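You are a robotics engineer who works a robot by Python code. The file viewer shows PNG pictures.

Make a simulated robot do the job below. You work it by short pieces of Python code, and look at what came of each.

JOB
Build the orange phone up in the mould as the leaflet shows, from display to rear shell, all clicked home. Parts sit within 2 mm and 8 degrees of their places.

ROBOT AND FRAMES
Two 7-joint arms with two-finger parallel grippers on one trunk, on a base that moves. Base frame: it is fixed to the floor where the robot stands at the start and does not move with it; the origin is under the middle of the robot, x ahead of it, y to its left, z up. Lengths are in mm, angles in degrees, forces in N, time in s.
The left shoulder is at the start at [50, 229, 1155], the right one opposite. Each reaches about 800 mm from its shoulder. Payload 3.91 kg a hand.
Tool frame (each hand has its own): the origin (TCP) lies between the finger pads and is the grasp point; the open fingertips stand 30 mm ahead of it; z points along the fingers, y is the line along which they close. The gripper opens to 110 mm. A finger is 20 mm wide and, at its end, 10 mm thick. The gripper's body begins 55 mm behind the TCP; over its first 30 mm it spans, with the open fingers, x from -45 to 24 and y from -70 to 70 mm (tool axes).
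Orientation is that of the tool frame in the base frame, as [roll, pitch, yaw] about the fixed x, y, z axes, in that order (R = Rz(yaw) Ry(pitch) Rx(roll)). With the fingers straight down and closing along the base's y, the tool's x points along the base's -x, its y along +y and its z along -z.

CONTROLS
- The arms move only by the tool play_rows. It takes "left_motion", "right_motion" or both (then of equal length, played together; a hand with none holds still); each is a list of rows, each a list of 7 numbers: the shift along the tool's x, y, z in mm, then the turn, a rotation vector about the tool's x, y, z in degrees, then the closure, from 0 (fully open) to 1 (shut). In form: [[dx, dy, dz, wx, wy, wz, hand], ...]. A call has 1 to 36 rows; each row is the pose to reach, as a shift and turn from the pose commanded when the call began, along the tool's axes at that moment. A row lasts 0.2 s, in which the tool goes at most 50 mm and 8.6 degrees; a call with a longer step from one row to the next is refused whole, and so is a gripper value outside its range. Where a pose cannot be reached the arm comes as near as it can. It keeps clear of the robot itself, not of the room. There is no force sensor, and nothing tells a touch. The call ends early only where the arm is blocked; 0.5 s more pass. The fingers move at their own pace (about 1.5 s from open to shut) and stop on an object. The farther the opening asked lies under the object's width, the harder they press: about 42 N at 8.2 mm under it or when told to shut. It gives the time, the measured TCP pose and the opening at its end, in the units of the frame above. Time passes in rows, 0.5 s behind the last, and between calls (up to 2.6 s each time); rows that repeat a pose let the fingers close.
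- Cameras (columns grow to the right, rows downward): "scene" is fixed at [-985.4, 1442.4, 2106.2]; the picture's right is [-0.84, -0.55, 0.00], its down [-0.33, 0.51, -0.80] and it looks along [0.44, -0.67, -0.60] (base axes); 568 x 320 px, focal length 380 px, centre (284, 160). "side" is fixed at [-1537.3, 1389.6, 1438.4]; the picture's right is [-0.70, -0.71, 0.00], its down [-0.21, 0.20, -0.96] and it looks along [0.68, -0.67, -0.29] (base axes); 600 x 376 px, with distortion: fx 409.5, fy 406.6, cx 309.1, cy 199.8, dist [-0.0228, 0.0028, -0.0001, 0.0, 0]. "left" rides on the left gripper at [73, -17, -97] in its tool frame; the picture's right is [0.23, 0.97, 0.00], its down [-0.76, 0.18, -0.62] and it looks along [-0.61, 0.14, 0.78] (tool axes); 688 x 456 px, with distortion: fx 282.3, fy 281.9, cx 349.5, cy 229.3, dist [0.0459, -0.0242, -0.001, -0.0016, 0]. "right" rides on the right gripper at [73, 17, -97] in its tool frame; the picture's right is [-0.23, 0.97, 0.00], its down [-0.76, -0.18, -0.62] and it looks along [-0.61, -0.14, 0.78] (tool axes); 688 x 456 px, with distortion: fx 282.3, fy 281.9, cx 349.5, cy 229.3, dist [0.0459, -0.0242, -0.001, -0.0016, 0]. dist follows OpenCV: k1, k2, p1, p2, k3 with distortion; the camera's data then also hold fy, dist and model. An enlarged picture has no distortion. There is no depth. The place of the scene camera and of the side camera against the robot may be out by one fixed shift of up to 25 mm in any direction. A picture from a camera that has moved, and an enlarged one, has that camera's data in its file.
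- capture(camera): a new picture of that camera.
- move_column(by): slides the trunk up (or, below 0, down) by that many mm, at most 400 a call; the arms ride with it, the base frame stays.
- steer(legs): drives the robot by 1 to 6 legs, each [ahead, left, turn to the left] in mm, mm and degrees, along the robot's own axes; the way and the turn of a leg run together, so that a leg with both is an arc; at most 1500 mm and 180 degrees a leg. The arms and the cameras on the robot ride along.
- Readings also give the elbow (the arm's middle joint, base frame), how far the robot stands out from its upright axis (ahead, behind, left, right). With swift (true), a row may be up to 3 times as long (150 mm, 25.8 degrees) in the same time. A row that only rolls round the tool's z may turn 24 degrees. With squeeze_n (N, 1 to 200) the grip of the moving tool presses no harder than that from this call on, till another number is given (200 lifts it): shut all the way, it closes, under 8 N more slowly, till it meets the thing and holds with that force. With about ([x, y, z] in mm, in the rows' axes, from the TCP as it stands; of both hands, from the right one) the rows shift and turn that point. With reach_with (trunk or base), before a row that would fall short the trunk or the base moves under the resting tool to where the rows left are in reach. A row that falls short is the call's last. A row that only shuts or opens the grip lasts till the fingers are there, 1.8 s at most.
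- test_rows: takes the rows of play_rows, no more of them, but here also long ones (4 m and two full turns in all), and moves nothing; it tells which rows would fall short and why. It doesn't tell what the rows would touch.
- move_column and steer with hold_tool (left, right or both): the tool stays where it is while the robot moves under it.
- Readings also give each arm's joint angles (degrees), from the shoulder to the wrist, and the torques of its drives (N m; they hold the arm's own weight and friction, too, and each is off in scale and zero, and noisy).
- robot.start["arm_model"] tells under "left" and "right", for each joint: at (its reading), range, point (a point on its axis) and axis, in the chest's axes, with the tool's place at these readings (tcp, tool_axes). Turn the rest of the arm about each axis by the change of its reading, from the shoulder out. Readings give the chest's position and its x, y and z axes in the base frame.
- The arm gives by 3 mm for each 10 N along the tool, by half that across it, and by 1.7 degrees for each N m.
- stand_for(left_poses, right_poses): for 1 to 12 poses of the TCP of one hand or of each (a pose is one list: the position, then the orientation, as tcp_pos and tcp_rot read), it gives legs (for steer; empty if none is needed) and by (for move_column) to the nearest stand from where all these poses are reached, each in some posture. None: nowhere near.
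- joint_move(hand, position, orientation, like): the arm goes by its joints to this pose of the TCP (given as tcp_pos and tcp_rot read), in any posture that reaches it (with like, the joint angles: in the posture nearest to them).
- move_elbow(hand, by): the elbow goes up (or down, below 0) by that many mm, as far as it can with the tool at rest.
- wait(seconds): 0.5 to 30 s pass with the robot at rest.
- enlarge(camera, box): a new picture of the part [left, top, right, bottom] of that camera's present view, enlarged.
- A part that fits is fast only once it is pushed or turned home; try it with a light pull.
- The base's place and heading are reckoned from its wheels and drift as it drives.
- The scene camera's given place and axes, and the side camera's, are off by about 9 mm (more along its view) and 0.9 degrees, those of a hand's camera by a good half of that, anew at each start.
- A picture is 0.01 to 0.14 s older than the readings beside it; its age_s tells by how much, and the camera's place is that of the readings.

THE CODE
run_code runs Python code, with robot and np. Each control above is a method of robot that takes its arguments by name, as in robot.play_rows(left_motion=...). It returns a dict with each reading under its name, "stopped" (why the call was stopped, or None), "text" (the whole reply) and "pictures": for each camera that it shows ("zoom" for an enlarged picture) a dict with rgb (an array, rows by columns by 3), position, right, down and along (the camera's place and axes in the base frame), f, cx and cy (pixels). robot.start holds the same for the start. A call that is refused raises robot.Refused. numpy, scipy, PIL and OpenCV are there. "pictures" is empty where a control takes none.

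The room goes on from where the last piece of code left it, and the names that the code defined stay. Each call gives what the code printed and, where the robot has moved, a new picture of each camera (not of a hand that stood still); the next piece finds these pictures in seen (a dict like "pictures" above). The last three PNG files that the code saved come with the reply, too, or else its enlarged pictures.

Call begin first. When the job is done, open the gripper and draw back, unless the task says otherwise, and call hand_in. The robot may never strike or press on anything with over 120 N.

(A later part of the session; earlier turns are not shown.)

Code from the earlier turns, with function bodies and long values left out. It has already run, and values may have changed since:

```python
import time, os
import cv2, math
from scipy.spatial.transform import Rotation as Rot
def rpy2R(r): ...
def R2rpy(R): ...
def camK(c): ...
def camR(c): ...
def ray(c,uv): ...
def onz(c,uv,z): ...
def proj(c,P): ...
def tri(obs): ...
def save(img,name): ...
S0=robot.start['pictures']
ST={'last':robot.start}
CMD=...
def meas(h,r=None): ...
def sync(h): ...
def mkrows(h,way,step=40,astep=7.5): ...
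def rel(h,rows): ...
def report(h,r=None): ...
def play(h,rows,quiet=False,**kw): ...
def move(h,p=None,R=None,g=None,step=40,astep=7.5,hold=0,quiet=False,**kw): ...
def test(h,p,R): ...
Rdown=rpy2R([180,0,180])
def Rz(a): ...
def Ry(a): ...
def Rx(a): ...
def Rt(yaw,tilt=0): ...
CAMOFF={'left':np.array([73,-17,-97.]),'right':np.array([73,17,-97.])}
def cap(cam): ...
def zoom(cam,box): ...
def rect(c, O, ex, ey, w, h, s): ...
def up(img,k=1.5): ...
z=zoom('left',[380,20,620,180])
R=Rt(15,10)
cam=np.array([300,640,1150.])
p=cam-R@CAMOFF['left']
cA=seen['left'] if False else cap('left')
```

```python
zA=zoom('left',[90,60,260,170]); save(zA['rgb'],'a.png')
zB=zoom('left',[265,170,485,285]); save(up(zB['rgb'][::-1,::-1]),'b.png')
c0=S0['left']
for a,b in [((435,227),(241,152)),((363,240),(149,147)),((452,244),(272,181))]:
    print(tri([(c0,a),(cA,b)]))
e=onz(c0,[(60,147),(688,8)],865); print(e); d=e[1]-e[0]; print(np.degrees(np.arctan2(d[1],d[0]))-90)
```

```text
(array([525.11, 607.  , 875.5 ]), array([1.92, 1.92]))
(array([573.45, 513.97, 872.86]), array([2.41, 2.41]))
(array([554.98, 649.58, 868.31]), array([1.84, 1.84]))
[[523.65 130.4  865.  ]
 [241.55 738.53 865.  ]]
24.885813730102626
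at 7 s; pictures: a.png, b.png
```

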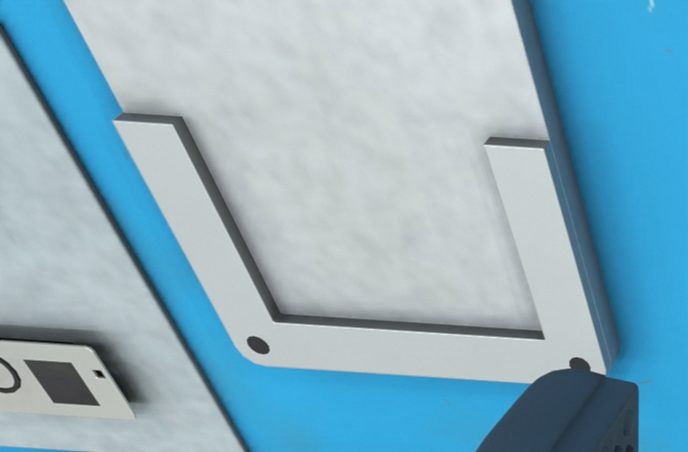

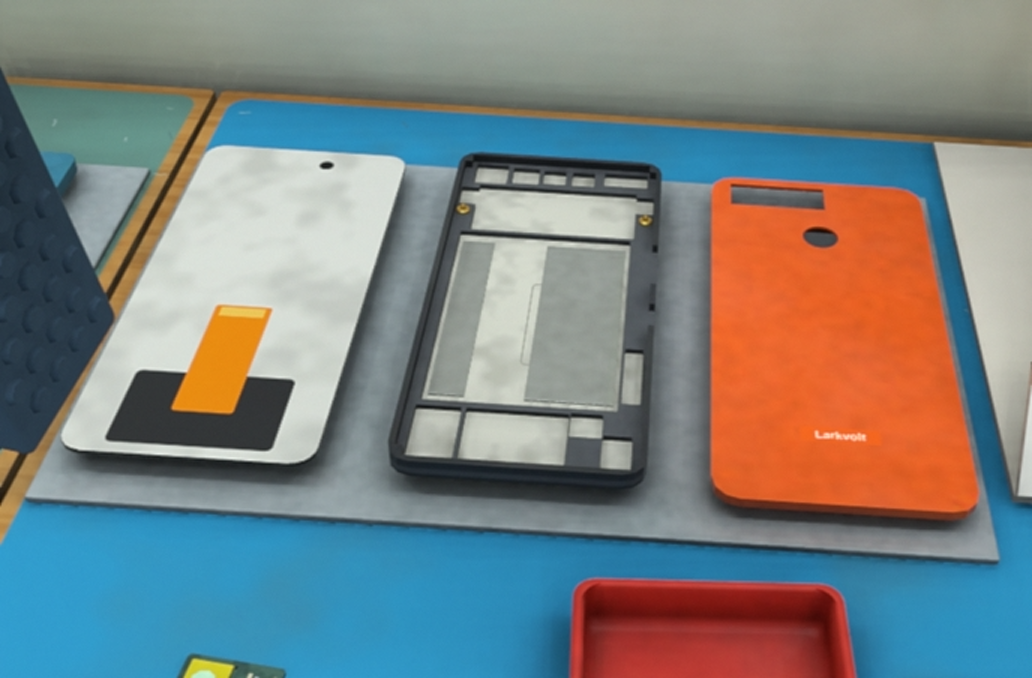

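```python
TH=24.9
Bn=np.array([np.cos(np.radians(TH)),np.sin(np.radians(TH)),0]);Bt=np.array([-Bn[1],Bn[0],0]);Bz=np.array([0,0,1.])
RB=Rz(TH)
def W(n,t,z): return n*Bn+t*Bt+z*Bz
def B(P): return np.array(P)@RB
for uv in [(264,62),(104,102),(460,15)]: print(B(onz(c0,uv,0)))
print(B(onz(S0['scene'],[(207,228),(230,173),(160,222)],0)))
move('left',[360,380,1150],Rt(0,0))
r=robot.steer(legs=[[0,0,TH],[120,250,0]]); ST['last']=r; print(r['text'])
```

```text
[572.2  -77.18   0.  ]
[ 578.36 -739.52    0.  ]
[578.77 614.23   0.  ]
[[ 559.09 -119.15    0.  ]
 [ 555.67 -774.47    0.  ]
 [ 929.24 -126.87    0.  ]]
left t 9.2 pos [ 359.8  381.2 1149.4] err [-0.2  1.2 -0.6] rerr [0.6 0.  0.3] w 110.1 stop None
time: 13.1
left_tcp_pos: [161.0, 780.9, 1149.7]
left_tcp_rot: [179.9, 0.0, -154.3]
left_grip_width: 110.1
left_joint angles: [-7.1, 117.5, 24.0, 107.9, 120.7, -95.4, 27.1]
left_joint torques: [6.79, 9.18, 5.53, -2.29, 0.05, -0.07, -0.11]
left_elbow: [-137.9, 768.9, 1302.2]
right_tcp_pos: [363.3, 487.0, 1187.5]
right_tcp_rot: [-179.8, -0.1, -154.5]
right_grip_width: 109.9
right_joint angles: [107.4, 4.6, -70.5, 77.7, -76.2, 113.4, -101.0]
right_joint torques: [14.68, 1.31, 6.14, -1.82, -0.07, 0.08, 0.03]
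right_elbow: [413.1, 218.3, 1255.1]
trunk travel left (down, up): [-375.0, 128.0]
robot x, y, heading: [0.4, 282.0, 25.8]
stands out: [461.0, 295.0, 574.0, 300.0]
chest position: [1.2, 281.0, 1155.8]
chest axes: [[0.902, 0.4317, -0.0005], [-0.4317, 0.902, -0.0011], [-0.0001, 0.0012, 1.0]]
at 13 s; pictures: scene, right, left, side
```

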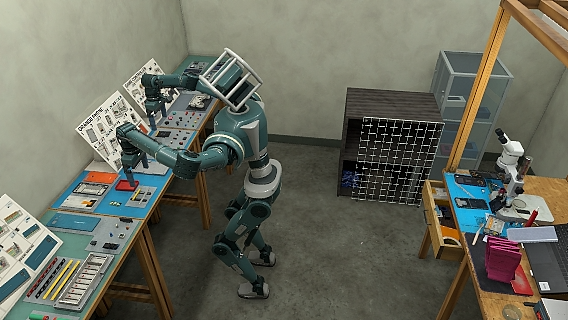

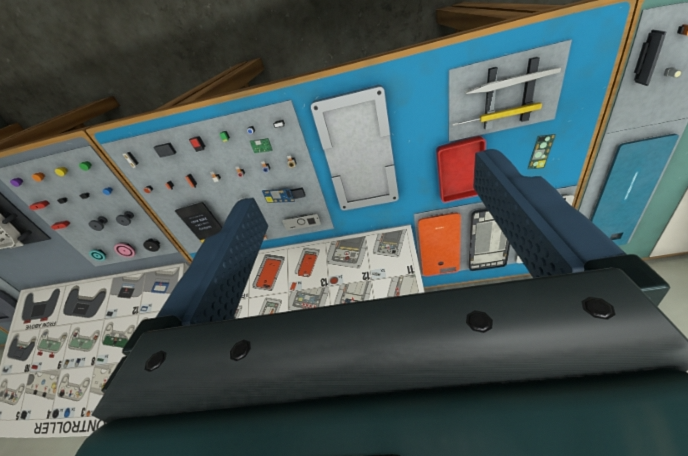

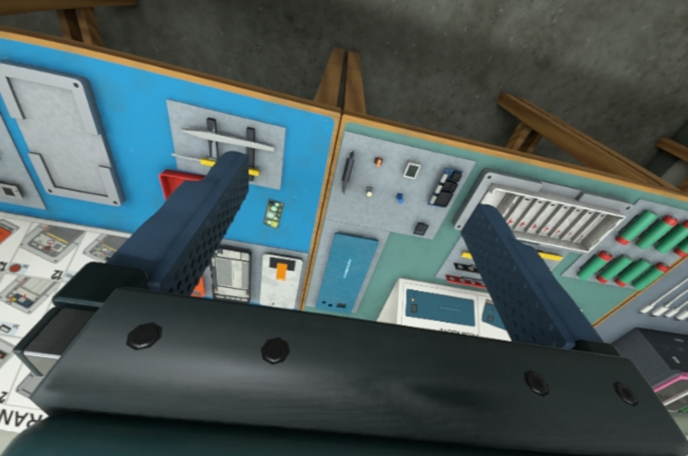

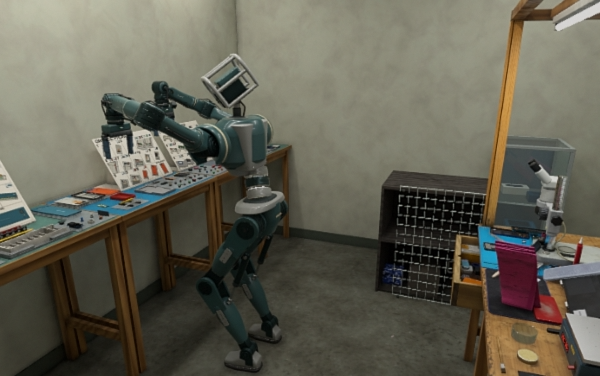

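```python
r=robot.steer(legs=[[150,0,0]]); ST['last']=r; print(r['text'])
sync('left');sync('right')
def pose(p,R): return [float(x) for x in list(p)+list(R2rpy(R))]
Rb=Rt(TH)
print(robot.stand_for(left_poses=[pose(W(865,600,900),Rb),pose(W(865,405,900),Rb),pose(W(640,277,900),Rb)],right_poses=[pose(W(780,-50,900),Rb),pose(W(570,-50,900),Rb),pose(W(570,300,900),Rb),pose(W(720,300,900),Rb)])['text'])
```

```text
time: 14.3
left_tcp_pos: [302.2, 847.4, 1148.6]
left_tcp_rot: [179.8, -0.3, -154.2]
left_grip_width: 110.1
left_joint angles: [-7.2, 117.5, 24.0, 107.8, 120.7, -95.4, 27.0]
left_joint torques: [6.94, 9.31, 5.68, -2.59, 0.15, -0.18, -0.13]
left_elbow: [-0.2, 836.2, 1301.8]
right_tcp_pos: [502.3, 555.0, 1185.4]
right_tcp_rot: [180.0, -0.3, -154.5]
right_grip_width: 109.9
right_joint angles: [107.4, 4.6, -70.5, 77.7, -76.2, 113.4, -101.0]
right_joint torques: [15.06, 0.4, 6.53, -1.67, 0.08, 0.11, -0.01]
right_elbow: [550.0, 284.2, 1252.3]
trunk travel left (down, up): [-375.0, 128.0]
robot x, y, heading: [137.0, 346.9, 25.6]
stands out: [464.0, 295.0, 572.0, 301.0]
chest position: [138.5, 349.5, 1154.0]
chest axes: [[0.9024, 0.4309, -0.0035], [-0.4309, 0.9024, 0.0], [0.0032, 0.0015, 1.0]]
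legs: [[75.0, -75.0, 0.0], [0.0, 0.0, -15.0]]
by: 0.0
at 14 s; pictures: scene, right, left, side
```

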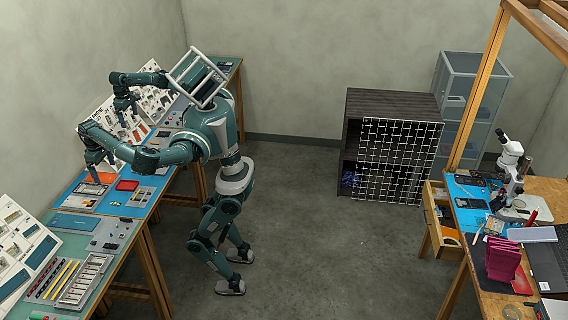

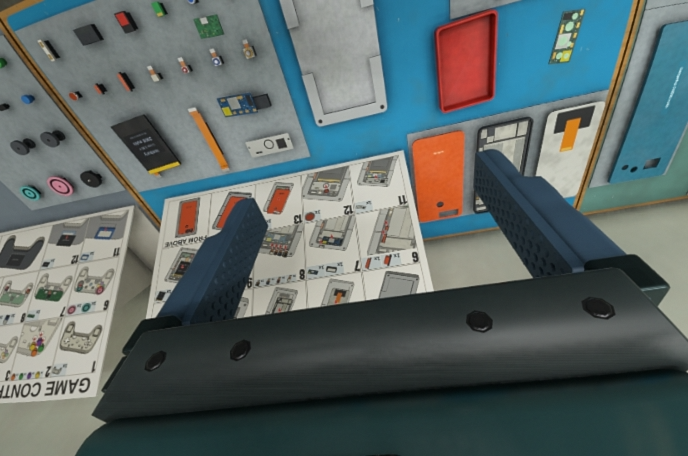

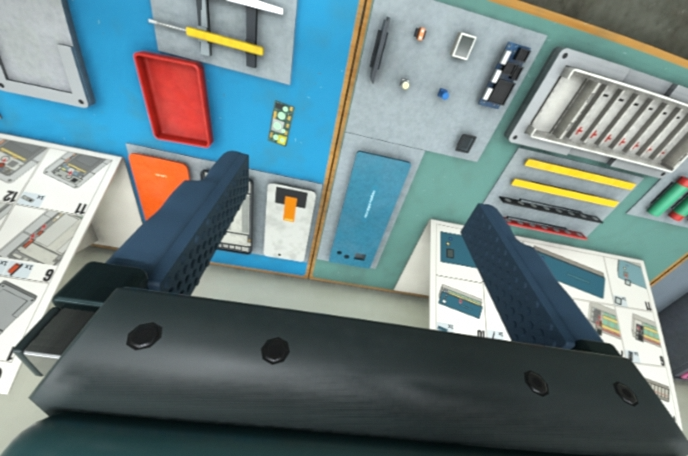

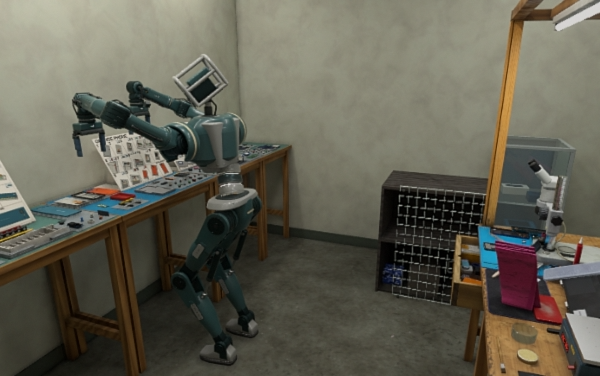

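```python
for h,q in [('left',(865,600,900)),('left',(865,500,900)),('left',(865,405,900)),('left',(640,277,900)),('right',(780,-50,900)),('right',(570,-50,900)),('right',(570,300,900)),('right',(720,300,900))]:
    print(h,q,robot.stand_for(**{h+'_poses':[pose(W(*q),Rb)]})['text'].replace('\n',' '),'|',test(h,W(*q),Rb))
```

```text
left (865, 600, 900) legs: [[75.0, 0.0, 0.0]] by: 0.0 | left hand would fall short: row 8 (row 8: joint 1, 2 at its end (1 is at the shoulder); short by 37.0 mm and 0.0 degrees; another posture of the arm reaches the last pose; with reach_with the robot looks for a place from which the rows are in reach)
left (865, 500, 900) legs: [[75.0, 0.0, 0.0]] by: 0.0 | left hand would fall short: row 8, 9 (row 8: joint 1, 2 at its end (1 is at the shoulder); short by 26.0 mm and 0.0 degrees; another posture of the arm reaches the last pose; with reach_with the robot looks for a place from which the rows are in reach)
left (865, 405, 900) legs: [[75.0, 0.0, 0.0]] by: 0.0 | left hand would fall short: row 8, 9, 10 (row 8: joint 1, 2 at its end (1 is at the shoulder); short by 33.0 mm and 0.0 degrees; another posture of the arm reaches the last pose; with reach_with the robot looks for a place from which the rows are in reach)
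left (640, 277, 900) legs: [] by: 0.0 | left hand would fall short: row 8, 9, 10 (row 8: joint 1, 2 at its end (1 is at the shoulder); short by 22.0 mm and 0.0 degrees; another posture of the arm reaches the last pose; with reach_with the robot looks for a place from which the rows are in reach)
right (780, -50, 900) legs: [] by: 0.0 | every row is in reach
right (570, -50, 900) legs: [] by: 0.0 | every row is in reach
right (570, 300, 900) legs: [] by: 0.0 | every row is in reach
right (720, 300, 900) legs: [] by: 0.0 | every row is in reach
at 14 s; pictures: scene, side
```

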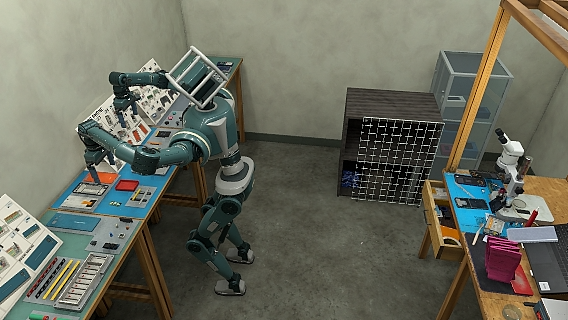

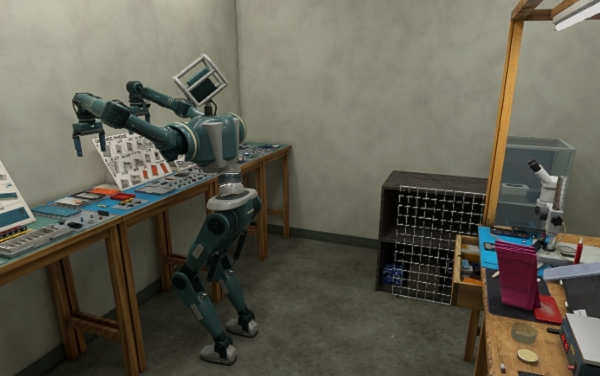

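```python
from scipy.optimize import least_squares
AM=robot.start['arm_model']
def fk(h,q,pts=False):
    m=AM[h]; R=np.eye(3); t=np.zeros(3); P=[]
    for i in range(7):
        a=np.array(m['axis'][i]);a=a/np.linalg.norm(a);pt=np.array(m['point'][i])
        P.append(R@pt+t)
        Ri=Rot.from_rotvec(a*np.radians(q[i]-m['at'][i])).as_matrix()
        t=t+R@(pt-Ri@pt); R=R@Ri
    p=R@np.array(m['tcp'])+t; Rr=R@np.array(m['tool_axes']).T
    r=ST['last']; C=np.array(r['chest axes']).T; c=np.array(r['chest position'])
    if pts: return np.array([C@x+c for x in P])
    return C@p+c, C@Rr
for h in ('left','right'):
    print(fk(h,ST['last'][h+'_joint angles'])[0],meas(h)[0])
def ik(h,p,R,q0,w=0.02):
    rg=np.array(AM[h]['range']); mid=rg.mean(1); hw=(rg[:,1]-rg[:,0])/2
    def f(q):
        pp,RR=fk(h,q)
        u,s,vt=np.linalg.svd(RR);RR=u@vt
        return np.r_[pp-p,3*Rot.from_matrix(RR@R.T).as_rotvec(degrees=True),w*20*((q-mid)/hw)**3]
    s=least_squares(f,np.clip(q0,rg[:,0]+1,rg[:,1]-1),bounds=(rg[:,0],rg[:,1]))
    return s.x,np.linalg.norm(s.fun[:6])
qr=np.array(ST['last']['right_joint angles'])
for q in [(865,600,900),(865,405,900),(865,405,960),(640,277,900),(640,277,960),(640,550,1100)]:
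    x,e=ik('left',W(*q),Rb,np.array([70,30,70,70,76,-90,60.])); print(q,x,e,B(fk('left',x,True)[3]))
for q in [(780,-50,900),(570,-50,900),(570,300,900),(720,300,900)]:
    x,e=ik('right',W(*q),Rb,qr); print(q,x,e,B(fk('right',x,True)[3]))
```

```text
[ 299.15  849.04 1147.41] [ 302.2  847.4 1148.6]
[ 500.89  555.34 1185.16] [ 502.3  555.  1185.4]
(865, 600, 900) [ 82.53  37.88 -87.82  54.92  86.49 -84.45  16.48] 0.00032381818677776586 [ 573.11  665.52 1120.21]
(865, 405, 900) [ 84.12  18.85 -91.27  57.2   86.9  -84.17  37.95] 0.000361000471123319 [ 617.45  572.69 1121.53]
(865, 405, 960) [ 91.87  19.51 -94.22  58.82  93.24 -87.69  38.55] 0.00043842456073288827 [ 618.1   576.21 1160.97]
(640, 277, 900) [  89.42   18.58 -101.03  108.62   85.64  -79.56   89.88] 0.0002518897223266977 [ 619.39  571.64 1145.83]
(640, 277, 960) [  99.3    18.82 -100.06  109.89   95.77  -80.46   89.2 ] 0.0002470942911836555 [ 615.93  572.8  1197.72]
(640, 550, 1100) [ 120.68   66.39  -98.75  117.    109.68 -101.56   51.06] 0.0006103553971279834 [ 441.45  765.68 1223.3 ]
(780, -50, 900) [  86.35   53.63  -95.98   88.14  -92.02   80.86 -144.59] 0.0005783290603350301 [ 527.12 -205.34 1138.34]
(570, -50, 900) [  60.22   84.04  -74.07  136.08 -102.18   82.57 -126.97] 0.0010597407269610337 [ 375.8  -275.52 1132.93]
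(570, 300, 900) [  92.84    6.87 -104.32  113.09  -93.13   76.09  -73.11] 0.00030138958298368243 [ 635.43   15.81 1163.14]
(720, 300, 900) [  90.01    6.61 -101.42   83.34  -88.86   78.61 -102.75] 0.00038420686945284186 [ 635.6    17.47 1148.81]
at 14 s; pictures: none, as the robot has not moved
```

```python
pt=W(660,560,1090)
x,e=ik('left',pt,Rb,np.array([110,50,-90,110,100,-100,50.])); print(x,e)
r=robot.joint_move(hand='left',position=list(map(float,pt)),orientation=list(map(float,R2rpy(Rb))),like=list(map(float,x))); ST['last']=r; print(r['text'])
CMD['left']['p']=pt;CMD['left']['R']=Rb; report('left')
for q in [(865,600,900),(865,500,900),(865,405,900),(640,277,900)]: print(q,test('left',W(*q),Rb))
```

```text
[ 118.46   65.64  -99.48  113.17  107.14 -100.42   47.52] 0.0005989728515969241
time: 18.8
left_tcp_pos: [363.5, 784.9, 1089.7]
left_tcp_rot: [-179.9, 0.2, -155.0]
left_grip_width: 110.1
left_joint angles: [114.0, 65.9, -94.9, 112.9, 105.8, -101.6, 47.7]
left_joint torques: [8.9, -2.56, 6.04, -1.24, 0.09, -0.02, -0.11]
left_elbow: [81.7, 883.9, 1210.9]
right_tcp_pos: [499.7, 553.4, 1187.4]
right_tcp_rot: [180.0, 0.0, -154.5]
right_grip_width: 109.9
right_joint angles: [107.0, 4.6, -70.3, 77.9, -76.6, 113.5, -100.8]
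right_joint torques: [14.15, 1.54, 6.02, -1.45, -0.06, 0.01, 0.03]
right_elbow: [553.4, 286.6, 1253.5]
trunk travel left (down, up): [-375.0, 128.0]
robot x, y, heading: [137.1, 346.9, 25.6]
stands out: [460.0, 295.0, 568.0, 301.0]
chest position: [136.6, 346.7, 1156.5]
chest axes: [[0.9024, 0.431, 0.0001], [-0.431, 0.9024, 0.0002], [0.0, -0.0002, 1.0]]
left t 18.8 pos [ 363.5  784.9 1089.7] err [ 0.63 -0.93 -0.3 ] rerr [-0.01 -0.22  0.1 ] w 110.1 stop None
(865, 600, 900) every row is in reach
(865, 500, 900) every row is in reach
(865, 405, 900) every row is in reach
(640, 277, 900) left hand would fall short: row 6, 7, 8 (row 6: the arm would meet the other arm; short by 43.0 mm and 0.0 degrees; another posture of the arm reaches the last pose; with reach_with the robot looks for a place from which the rows are in reach)
at 19 s; pictures: scene, right, left, side
```

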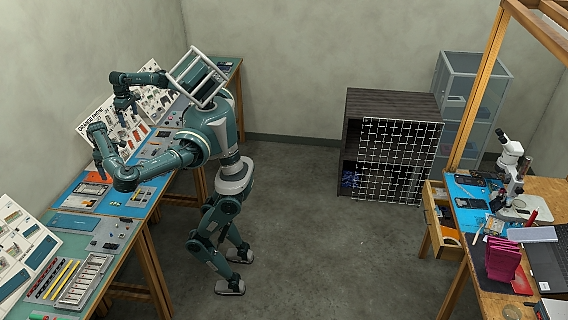

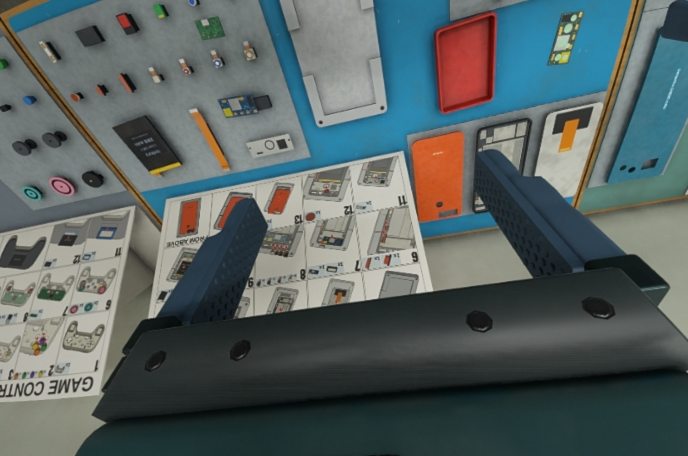

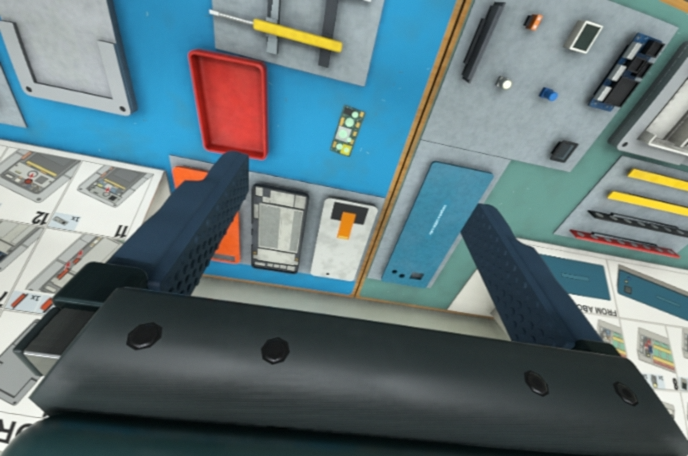

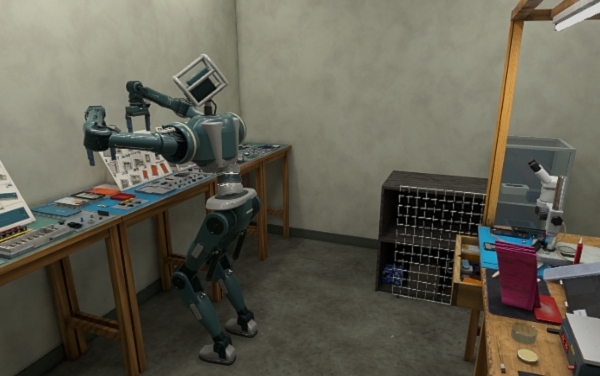

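```python
def Rtb(yaw=0,tilt=0,roll=0): return RB@Rz(yaw)@Ry(-tilt)@Rx(roll)@Rdown
def mv(h,q=None,yaw=None,tilt=0,g=None,roll=0,**kw):
    return move(h,None if q is None else W(*q),None if yaw is None else Rtb(yaw,tilt,roll),g,**kw)
def report(h,r=None):
    r=r or ST['last']; p,R=meas(h,r)
    print(h,'t',r['time'],'B',B(p),'err',B(p-CMD[h]['p']),'rerr',B(Rot.from_matrix(R@CMD[h]['R'].T).as_rotvec(degrees=True)),'w',r[h+'_grip_width'],'stop',r['stopped'])
sync('right')
mv('right',(690,70,1060),13)
t0=time.time(); r=robot.capture(camera='right'); print(time.time()-t0, r.keys())
t0=time.time(); r=robot.enlarge(camera='right',box=[0,0,688,456]); print(time.time()-t0, r.keys(), r['text'],{a:b for a,b in r['pictures']['zoom'].items() if a!='rgb'})
```

```text
right t 20.7 B [ 688.37   70.97 1059.8 ] err [-1.63  0.97 -0.2 ] rerr [ 0.22 -0.05  0.  ] w 109.9 stop None
1.804474115371704 dict_keys(['stopped', 'text', 'taken', 'pictures'])
1.5638582706451416 dict_keys(['stopped', 'text', '0.97 times; it has an f, cx and cy of its own', 'pictures']) 0.97 times; it has an f, cx and cy of its own {'position': array([ 526.2,  320.9, 1159.2]), 'right': array([-0.42,  0.91,  0.  ]), 'down': array([0.71, 0.33, 0.62]), 'along': array([ 0.56,  0.27, -0.78]), 'f': 274.3, 'cx': 347.6, 'cy': 226.3, 'age_s': 0.036}
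at 21 s; pictures: scene, right, side, 072_zoom.png
```

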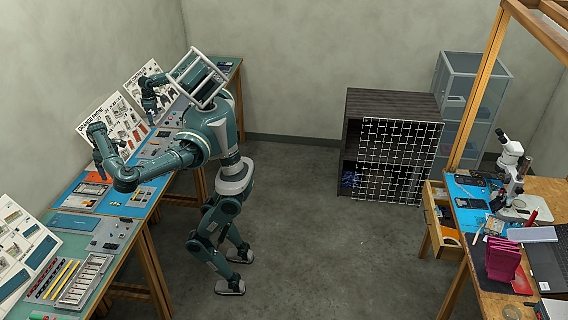

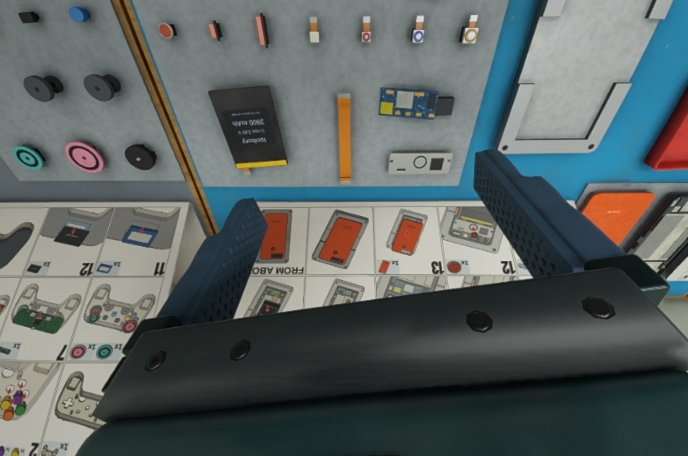

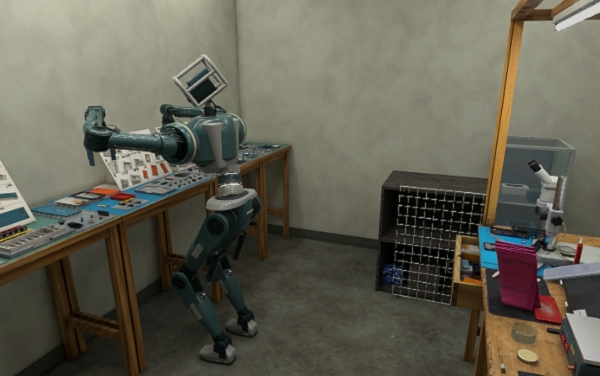

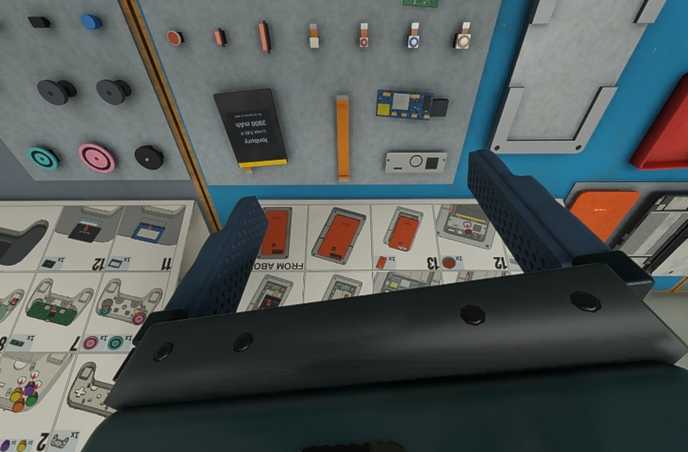

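```python
import pickle
def view(h,box):
    z=dict(zoom(h,box)); p,R=meas(h)
    z['h']=h; z['tp']=B(p); z['tR']=RB.T@R; z['q']=np.array(ST['last'][h+'_joint angles'])
    z['pos0']=B(z['position']); z['R0']=camR(z)@RB
    return z
VR=[]
def look(h,target,dist,yaw,tilt,roll=0):
    # put the target on the ray of pixel (349,110) at distance dist
    R=RB.T@Rtb(yaw,tilt,roll); s=1 if h=='right' else -1
    al=np.array([-0.607,-0.142*s,0.782]); dn=np.array([-0.761,-0.18*s,-0.623]); d=al-0.42*dn; d/=np.linalg.norm(d)
    return np.array(target)-dist*(R@d)-R@CAMOFF[h]
tg=(640,100,868)
plan=[(260,13,0,0),(220,13,-15,0),(230,13,15,0),(230,50,0,0),(220,85,0,0),(230,-25,0,0),(230,-55,0,0),(220,13,0,18),(220,13,0,-18),(200,0,0,0)]
for d,y,t,ro in plan:
    q=look('right',tg,d,y,t,ro); print(q, test('right',W(*q),Rtb(y,t,ro))[:90])
```

```text
[ 644.24   99.87 1021.2 ] every row is in reach
[683.56 106.43 974.99] every row is in reach
[620.65  92.54 991.21] every row is in reach
[649.98 107.36 992.33] every row is in reach
[644.8  114.34 982.71] right hand would fall short: row 7, 8, 9 (row 7: joint 7 at its end (1 is at the shoulder)
[649.69  92.26 992.33] every row is in reach
[644.52  88.45 992.33] every row is in reach
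[663.06  65.5  976.  ] every row is in reach
[647.11 134.57 978.18] every row is in reach
[660.    95.24 963.46] every row is in reach
at 21 s; pictures: scene, side
```

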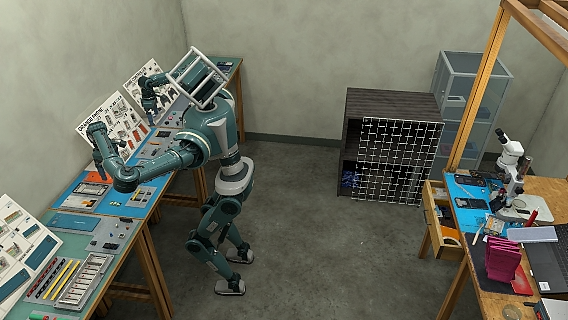

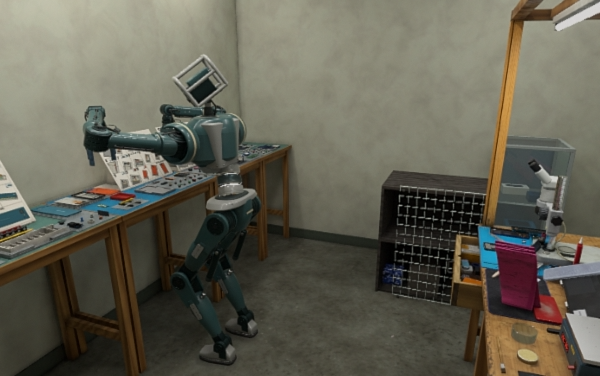

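```python
plan=[(260,13,0,0),(220,13,-15,0),(230,13,15,0),(230,50,0,0),(220,13,0,18),(220,13,0,-18),(230,-25,0,0),(230,-60,0,0),(220,-90,0,0),(200,0,0,0)]
for d,y,t,ro in plan:
    q=look('right',tg,d,y,t,ro); r=mv('right',q,y,t,roll=ro,hold=1)
    if r['stopped']: break
    VR.append(view('right',[190,0,510,212]))
for v in VR: print(v['tR'].T@(v['pos0']-v['tp']), Rot.from_matrix(v['R0']@v['tR']).as_rotvec(degrees=True), v['f'],v['cx'],v['cy'])
save(np.vstack([np.hstack([VR[i]['rgb'],VR[i+1]['rgb']]) for i in (0,8)])[::-1,::-1],'a.png')
```

```text
right t 21.7 B [ 643.93   99.21 1021.6 ] err [-0.32 -0.66  0.4 ] rerr [ 0.12 -0.07  0.  ] w 109.9 stop None
right t 22.7 B [681.68 105.72 974.2 ] err [-1.88 -0.72 -0.79] rerr [ 0.07  0.12 -0.13] w 109.9 stop None
right t 24.0 B [619.96  92.47 991.5 ] err [-0.69 -0.07  0.29] rerr [ 0.17  0.14 -0.15] w 109.9 stop None
right t 25.6 B [650.26 107.62 991.9 ] err [ 0.27  0.26 -0.43] rerr [-0.03  0.28  0.3 ] w 109.9 stop None
right t 27.1 B [662.43  64.49 975.9 ] err [-0.63 -1.01 -0.1 ] rerr [ 0.15  0.24 -0.3 ] w 109.9 stop None
right t 28.7 B [646.21 132.87 979.1 ] err [-0.9  -1.7   0.92] rerr [-0.12  0.07  0.  ] w 109.9 stop None
right t 30.2 B [647.63  90.32 992.9 ] err [-2.06 -1.94  0.57] rerr [ 0.27  0.1  -0.2 ] w 109.9 stop None
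right t 31.6 B [641.94  87.56 991.8 ] err [-1.56 -0.54 -0.53] rerr [ 0.04  0.14 -0.2 ] w 109.9 stop None
right t 32.8 B [635.33  85.44 982.6 ] err [-1.14  0.15 -0.11] rerr [ 0.1  0.1 -0.1] w 109.9 stop None
right t 35.7 B [658.33  94.61 963.1 ] err [-1.67 -0.63 -0.36] rerr [-0.   0.1  0. ] w 109.9 stop None
[ 74.27  16.05 -99.1 ] [ 27.24  34.49 -98.83] 614.3 342.0 489.1
[ 74.17  16.6  -98.35] [ 27.44  34.58 -98.72] 614.3 342.0 489.1
[ 73.37  16.66 -98.83] [ 27.43  34.76 -98.68] 614.3 342.0 489.1
[ 75.33  17.97 -98.28] [ 27.35  34.57 -98.83] 614.3 342.0 489.1
[ 72.2   17.19 -98.61] [ 27.43  34.45 -98.72] 614.3 342.0 489.1
[ 73.17  15.9  -96.38] [ 27.43  34.7  -98.71] 614.3 342.0 489.1
[ 72.53  17.66 -97.09] [ 27.2   34.58 -98.85] 614.3 342.0 489.1
[ 73.12  16.67 -98.3 ] [ 27.52  34.39 -98.64] 614.3 342.0 489.1
[ 72.55  16.75 -97.4 ] [ 27.37  34.49 -98.75] 614.3 342.0 489.1
[ 72.97  17.03 -97.67] [ 27.13  34.55 -98.69] 614.3 342.0 489.1
at 36 s; pictures: scene, right, side, a.png
```

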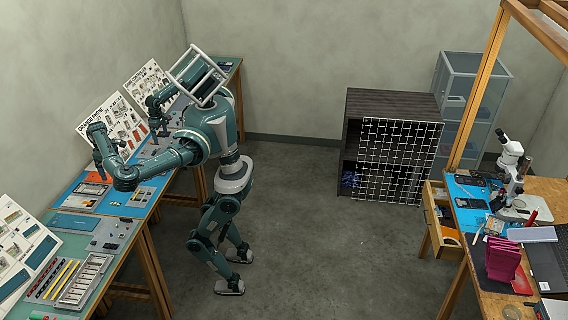

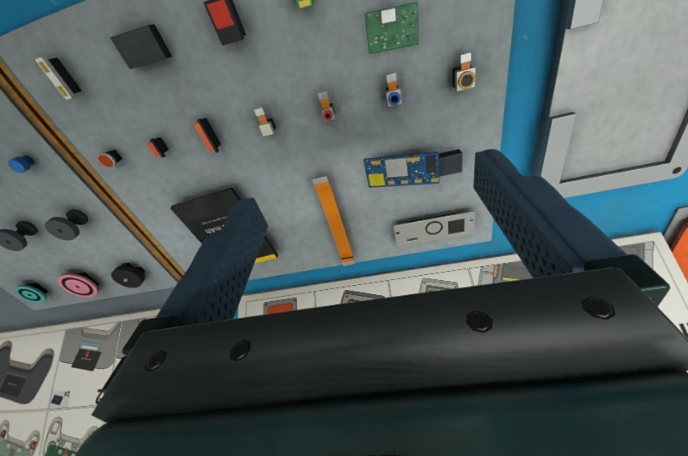

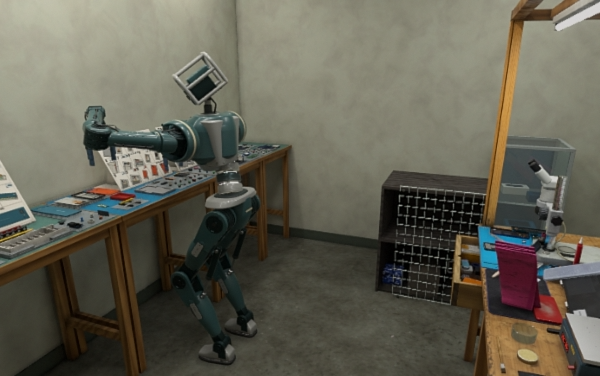

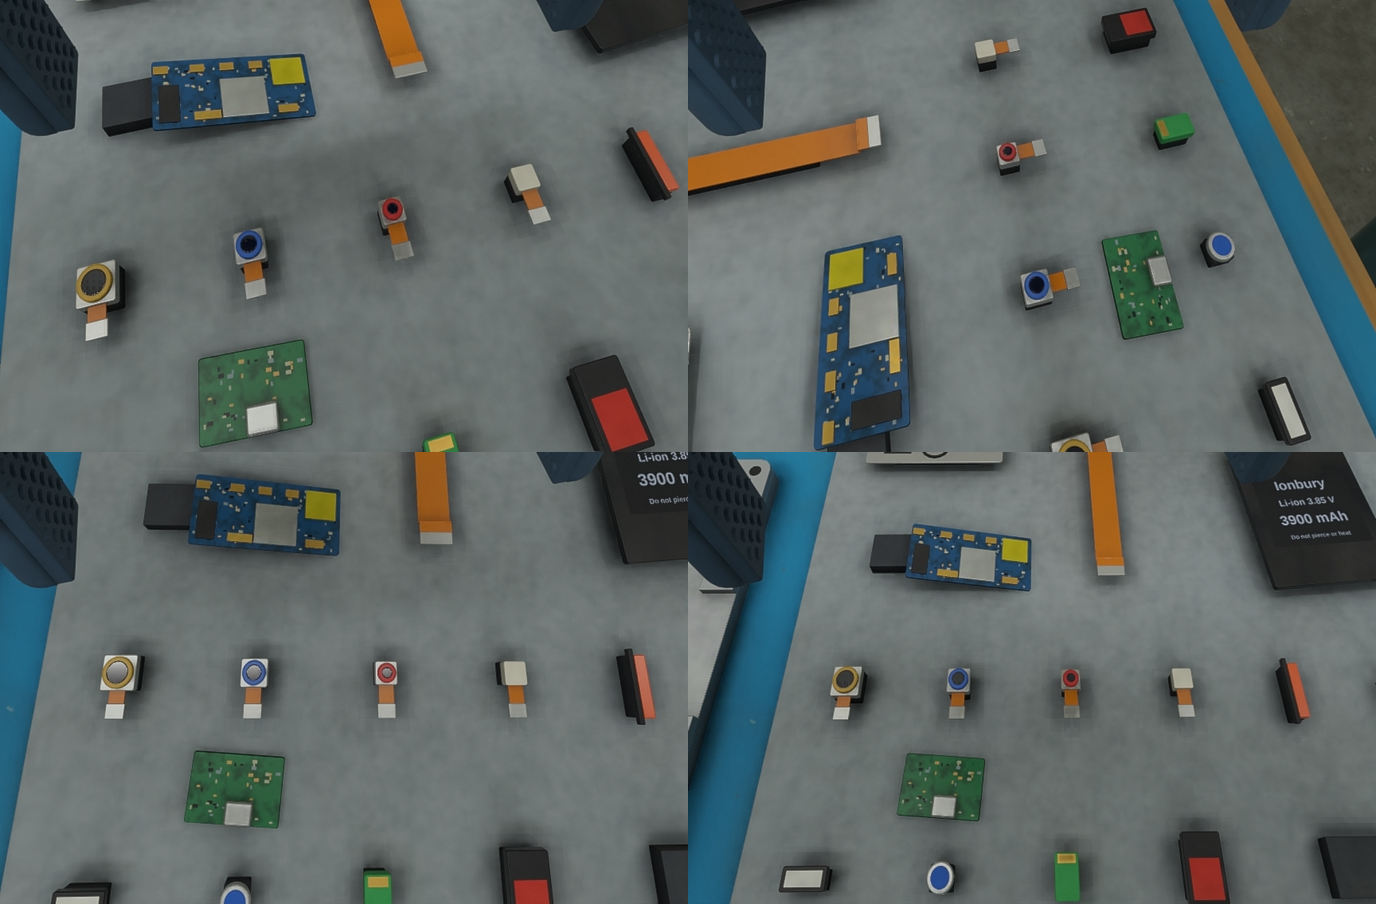

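```python
def vproj(v,P,pose=None):
    pos,R=pose if pose is not None else (v.get('pos',v['pos0']),v.get('R',v['R0']))
    Q=(np.asarray(P,float)-pos)@R.T
    return np.stack([v['f']*Q[...,0]/Q[...,2]+v['cx']-0.5, v['f']*Q[...,1]/Q[...,2]+v['cy']-0.5],-1)
def vray(v,uv):
    uv=np.asarray(uv,float); R=v.get('R',v['R0'])
    d=np.stack([(uv[...,0]+0.5-v['cx'])/v['f'],(uv[...,1]+0.5-v['cy'])/v['f'],np.ones(uv.shape[:-1])],-1)@R
    return d/np.linalg.norm(d,axis=-1,keepdims=True)
def vonz(v,uv,z):
    d=vray(v,uv); o=v.get('pos',v['pos0']); return o+d*((z-o[2])/d[...,2])[...,None]
def vtri(obs):
    A=np.zeros((3,3));b=np.zeros(3)
    for v,uv in obs:
        d=vray(v,uv);M=np.eye(3)-np.outer(d,d);A+=M;b+=M@v.get('pos',v['pos0'])
    P=np.linalg.solve(A,b)
    return P,np.array([np.linalg.norm(np.cross(P-v.get('pos',v['pos0']),vray(v,uv))) for v,uv in obs])
def ortho(v,n0,n1,t0,t1,z,s):
    # image: up = +n, left = +t
    ts,ns=np.meshgrid(t1-(np.arange(int(round((t1-t0)*s)))+.5)/s,n1-(np.arange(int(round((n1-n0)*s)))+.5)/s)
    uv=vproj(v,np.stack([ns,ts,np.full_like(ns,z)],-1)).astype('f4')
    im=cv2.remap(v['rgb'],uv[...,0],uv[...,1],cv2.INTER_CUBIC)
    H,Wd=v['rgb'].shape[:2]
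    m=(uv[...,0]>2)&(uv[...,0]<Wd-3)&(uv[...,1]>2)&(uv[...,1]<H-3)
    return im,m
sift=cv2.SIFT_create(contrastThreshold=0.02)
def feats(v,reg,z,s):
    im,m=ortho(v,*reg,z,s); m=cv2.erode(m.astype('u1'),np.ones((15,15),'u1'))
    g=cv2.cvtColor(im,cv2.COLOR_RGB2GRAY)
    kp=sift.detect(g,m); u={}
    for k in kp:
        if k.size<5*s: k.angle=0; u[(round(k.pt[0],1),round(k.pt[1],1))]=k
    kp,de=sift.compute(g,list(u.values()))
    pt=np.array([k.pt for k in kp])-0.25
    P=np.c_[reg[1]-(pt[:,1]+.5)/s,reg[3]-(pt[:,0]+.5)/s,np.full(len(pt),z)]
    return P,de,vproj(v,P)
def tracks(V,reg,z,s,gate=14,minlen=3):
    F=[feats(v,reg,z,s) for v in V]; par={}
    def find(a):
        while par.setdefault(a,a)!=a: a=par[a]
        return a
    for i in range(len(V)):
        for j in range(i+1,len(V)):
            D=np.linalg.norm(F[i][1][:,None]-F[j][1][None],axis=2) if len(F[i][1])*len(F[j][1])<3e5 else np.sqrt(np.maximum(0,(F[i][1]**2).sum(1)[:,None]+(F[j][1]**2).sum(1)[None]-2*F[i][1]@F[j][1].T))
            G=np.linalg.norm(F[i][0][:,None]-F[j][0][None],axis=2); D=D+1e3*(G>gate)
            for a in range(len(D)):
                o=np.argsort(D[a])[:2]
                if D[a,o[0]]<170 and D[a,o[0]]<0.65*D[a,o[1]] and np.argmin(D[:,o[0]])==a: par[find((i,a))]=find((j,o[0]))
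    T={}
    for k in list(par): T.setdefault(find(k),[]).append(k)
    return [[(i,F[i][2][a]) for i,a in t] for t in T.values() if len(t)>=minlen and len(set(i for i,a in t))==len(t)]
TR_=tracks(VR,(550,790,-60,230),872,4)
print(len(TR_),np.bincount([i for t in TR_ for i,_ in t]))
```

```text
529 [364 276 284 240 226 318 296 249 195 258]
at 36 s; pictures: none, as the robot has not moved
```

```python
from scipy.sparse import lil_matrix
def rv(x): return Rot.from_rotvec(np.asarray(x),degrees=True).as_matrix()
def lg(R): return Rot.from_matrix(R).as_rotvec(degrees=True)
NOM={}
def nominal(h,V):
    NOM[h]=(np.mean([v['tR'].T@(v['pos0']-v['tp']) for v in V],0), Rot.from_matrix([v['R0']@v['tR'] for v in V]).mean().as_matrix())
nominal('right',VR); print(NOM['right'])
def BA(V,T,h,fixf=False,wa=1/0.6,wb=1/0.6,fixP=None):
    P0=np.array([vtri([(V[i],uv) for i,uv in t])[0] for t in T])
    vi=np.array([i for t in T for i,_ in t]); pi=np.array([k for k,t in enumerate(T) for _ in t]); uv=np.array([u for t in T for _,u in t])
    nv=len(V); f=np.array([v['f'] for v in V]); cc=np.array([[v['cx']-.5,v['cy']-.5] for v in V])
    R0=np.array([v['R0'] for v in V]); p0=np.array([v['pos0'] for v in V]); tR=np.array([v['tR'] for v in V]); tp=np.array([v['tp'] for v in V])
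    o,Rn=NOM[h]
    def un(x):
        c=x[7:7+6*nv].reshape(nv,6); return x[:7],p0+c[:,:3],rv(c[:,3:])@R0,x[7+6*nv:].reshape(-1,3)
    def parts(x):
        X,p,R,P=un(x)
        Q=np.einsum('nij,nj->ni',R[vi],P[pi]-p[vi]); e=(f[vi]*(1+X[6]/100))[:,None]*Q[:,:2]/Q[:,2:]+cc[vi]-uv
        Rx_=rv(X[3:6])@Rn
        tRt=np.transpose(R,(0,2,1))@Rx_; tpt=p-tRt@(o+X[:3])   # tool pose implied by the pictures
        tRa=np.transpose(R0,(0,2,1))@Rn; tpa=p0-tRa@o           # tool pose implied by camera data
        ea=np.c_[tpt-tpa,lg(tRt@np.transpose(tRa,(0,2,1)))]; eb=np.c_[tpt-tp,lg(tRt@np.transpose(tR,(0,2,1)))]
        return e,ea,eb,X
    sc=np.array([1,1,1,4,4,4.])
    def fun(x):
        e,ea,eb,X=parts(x); n=np.linalg.norm(e,axis=1,keepdims=True)/0.4+1e-9
        e=e/0.4*np.sqrt(np.log1p(n*n))/n
        return np.r_[e.ravel(),(ea*sc*wa).ravel(),(eb*sc*wb).ravel(),X[:3]/5,X[3:6]/0.6,X[6]*(100 if fixf else 1)]
    x=np.r_[np.zeros(7+6*nv),P0.ravel()]; m=len(fun(x)); S=lil_matrix((m,len(x)),dtype=int)
    for k in range(len(vi)):
        S[2*k:2*k+2,6]=1;S[2*k:2*k+2,7+6*vi[k]:13+6*vi[k]]=1;S[2*k:2*k+2,7+6*nv+3*pi[k]:10+6*nv+3*pi[k]]=1
    b=2*len(vi); S[b:,:7]=1
    for j in range(2):
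        for i in range(nv): S[b+j*6*nv+6*i:b+j*6*nv+6*i+6,7+6*i:13+6*i]=1
    from scipy.optimize._numdiff import approx_derivative,group_columns
    from scipy.sparse.linalg import spsolve
    import scipy.sparse as sp
    S=S.tocsr(); G=group_columns(S); lam=1e-3; r=fun(x)
    for it in range(60):
        J=approx_derivative(fun,x,method='2-point',abs_step=1e-5,sparsity=(S,G)).tocsc(); H=(J.T@J).tocsc(); g=J.T@r
        for k in range(8):
            dx=-spsolve(H+lam*sp.diags(H.diagonal()*1e-3+1e-3),g); r2=fun(x+dx)
            if r2@r2<r@r: lam/=4; break
            lam*=6
        dd=r@r-r2@r2
        if dd>0: x=x+dx; r=r2
        if dd<1e-2: break
    e,ea,eb,X=parts(x); _,p,R,P=un(x)
    return dict(X=X,p=p,R=R,P=P,e=e,ea=ea,eb=eb,pi=pi,it=it)
t0=time.time(); res=BA(VR,TR_,'right'); print(time.time()-t0,res['it'])
print('X',res['X'],'median px',np.median(np.linalg.norm(res['e'],axis=1)))
print(np.c_[res['ea'],res['eb']]); print(res['ea'].std(0),res['eb'].std(0))
print(np.histogram(res['P'][:,2],bins=np.arange(858,892,1))[0])
```

```text
(array([ 73.37,  16.85, -98.  ]), array([[-0.23,  0.97,  0.  ],
       [-0.76, -0.18, -0.62],
       [-0.61, -0.14,  0.78]]))
5.543501138687134 51
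X [ 3.53 -4.89 -0.    0.26  0.11  0.3   0.13] median px 0.13284550412884283
[[ 0.19  1.04 -0.58  0.02 -0.05  0.04 -0.72 -0.06  0.36  0.01  0.07 -0.03]
 [-0.15 -0.67 -0.59 -0.01  0.15  0.03 -0.62 -0.97  0.01  0.04  0.09  0.04]
 [ 0.14 -0.03 -1.09  0.01  0.02  0.01  0.21 -0.4   0.02 -0.05 -0.16 -0.02]
 [ 1.    0.52 -0.09  0.01 -0.07 -0.03 -1.07 -0.34  0.19  0.02 -0.06 -0.11]
 [-0.7  -0.39 -0.76 -0.05  0.04 -0.02  0.36  0.25 -0.04  0.04  0.05  0.05]
 [-0.52  1.02  0.61  0.05  0.03 -0.06  0.21 -0.3  -0.43  0.02 -0.1  -0.03]
 [-0.17  0.42  0.8   0.03 -0.08  0.06  0.65  0.64 -0.21  0.01  0.03 -0.07]
 [-0.17 -0.01  0.39 -0.06  0.1  -0.03  0.25 -0.15  0.67  0.   -0.04  0.13]
 [-0.17  0.41  0.29 -0.03  0.02  0.08 -0.16 -0.37 -0.36 -0.01 -0.04  0.1 ]
 [ 0.67 -0.27  0.65  0.06 -0.07 -0.07  0.82 -0.29  0.17 -0.07  0.08 -0.05]]
[0.49 0.55 0.64 0.04 0.07 0.05] [0.59 0.4  0.32 0.04 0.08 0.07]
[ 16  30  19   9   6  22  39  70 135  27  16   8   0   1   1   0   0   0   0   0   1   1   0   0   0   0   0   0   1   0   1   0   0]
at 36 s; pictures: none, as the robot has not moved
```

```python
HE={}
def setHE(h,X): HE[h]=(NOM[h][0]+X[:3], rv(X[3:6])@NOM[h][1])
setHE('right',res['X']); FS={'right':1+res['X'][6]/100,'left':1.0}
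def setpose(v,tpos,tR):
    o,Rc=HE[v['h']]; v['pos']=tpos+tR@o; v['R']=Rc@tR.T; v['T']=tpos; v['TR']=tR
def setcam(v,pos,R):
    o,Rc=HE[v['h']]; tR=R.T@Rc; setpose(v,pos-tR@o,tR)
def prior(v):
    o,Rn=NOM[v['h']]; tRa=v['R0'].T@Rn; tpa=v['pos0']-tRa@o
    return (tpa+v['tp'])/2, Rot.from_matrix([tRa,v['tR']]).mean().as_matrix()
mv('right',(600,-130,1030),0)
VL=[]
tg=(640,140,864)
plan=[(260,-13,0,0),(220,-13,-15,0),(230,-13,15,0),(230,-50,0,0),(220,-13,0,18),(220,-13,0,-18),(230,25,0,0),(230,60,0,0),(220,90,0,0),(200,0,0,0)]
for d,y,t,ro in plan:
    q=look('left',tg,d,y,t,ro); print(q, test('left',W(*q),Rtb(y,t,ro))[:120])
```

```text
right t 37.6 B [ 599.67 -131.51 1031.2 ] err [-0.33 -1.51  1.2 ] rerr [ 0.2 -0.  -0.1] w 109.9 stop None
[ 644.24  140.13 1017.2 ] every row is in reach
[683.56 133.57 970.99] every row is in reach
[620.65 147.46 987.21] every row is in reach
[649.98 132.64 988.33] every row is in reach
[647.11 105.43 974.18] every row is in reach
[663.06 174.5  972.  ] every row is in reach
[649.69 147.74 988.33] every row is in reach
[643.5  151.9  988.33] every row is in reach
[636.47 154.7  978.71] every row is in reach
[660.   144.76 959.46] every row is in reach
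at 38 s; pictures: scene, right, side
```

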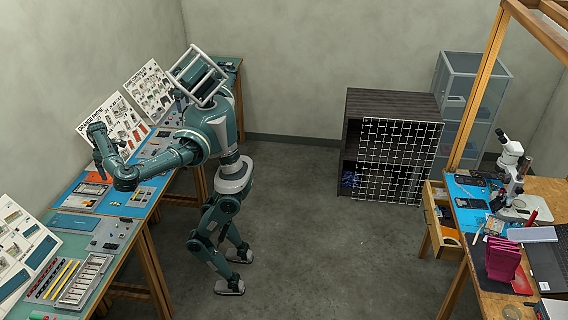

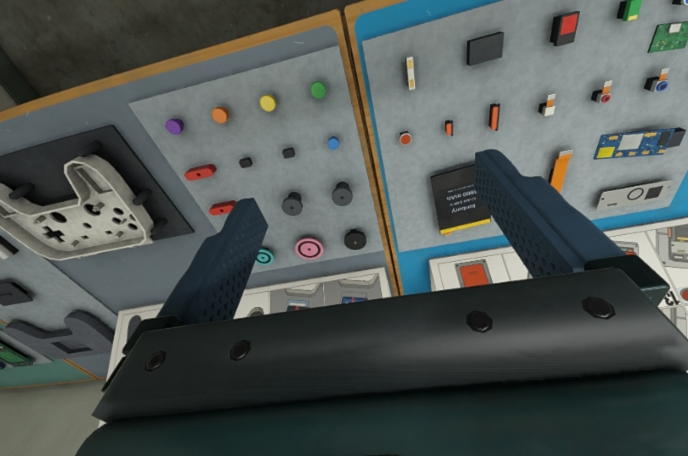

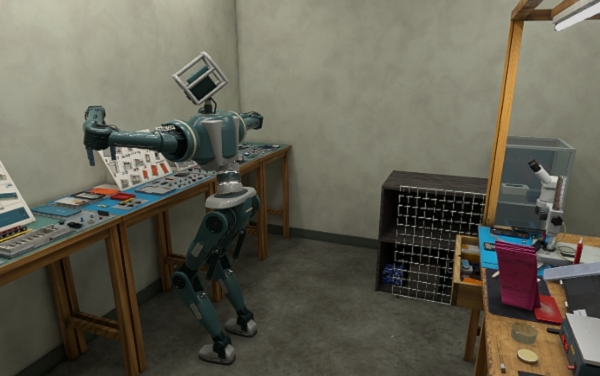

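```python
mv('left',(640,300,1050),-13)
for d,y,t,ro in plan:
    q=look('left',tg,d,y,t,ro); r=mv('left',q,y,t,roll=ro,hold=1,quiet=True)
    if r['stopped']: break
    VL.append(view('left',[190,0,510,212]))
nominal('left',VL)
TL_=tracks(VL,(550,790,-20,280),864,4); print(len(TL_))
resL=BA(VL,TL_,'left'); print(resL['it'],'X',resL['X'],'median px',np.median(np.linalg.norm(resL['e'],axis=1)))
print(resL['ea'].std(0),resL['eb'].std(0))
print(np.histogram(resL['P'][:,2],bins=np.arange(855,880,1))[0]); print(np.histogram(res['P'][:,2],bins=np.arange(855,880,1))[0])
```

```text
left t 39.4 B [ 642.28  298.97 1051.2 ] err [ 2.28 -1.03  1.2 ] rerr [-0.02 -0.1   0.2 ] w 110.1 stop None
334
52 X [-0.22 -5.81  6.19  0.22  0.72  0.18  0.17] median px 0.13854641772624499
[0.49 0.49 0.48 0.04 0.07 0.06] [0.75 0.55 0.48 0.05 0.07 0.03]
[14 21 16  5  5  3 16 32 43 15 19  9  0  0  0  0  0  0  0  0  0  2  0  0]
[ 19  78  13  16  30  19   9   6  22  39  70 135  27  16   8   0   1   1   0   0   0   0   0   1]
at 57 s; pictures: scene, left, side, 134_zoom.png, 136_zoom.png, 138_zoom.png
```

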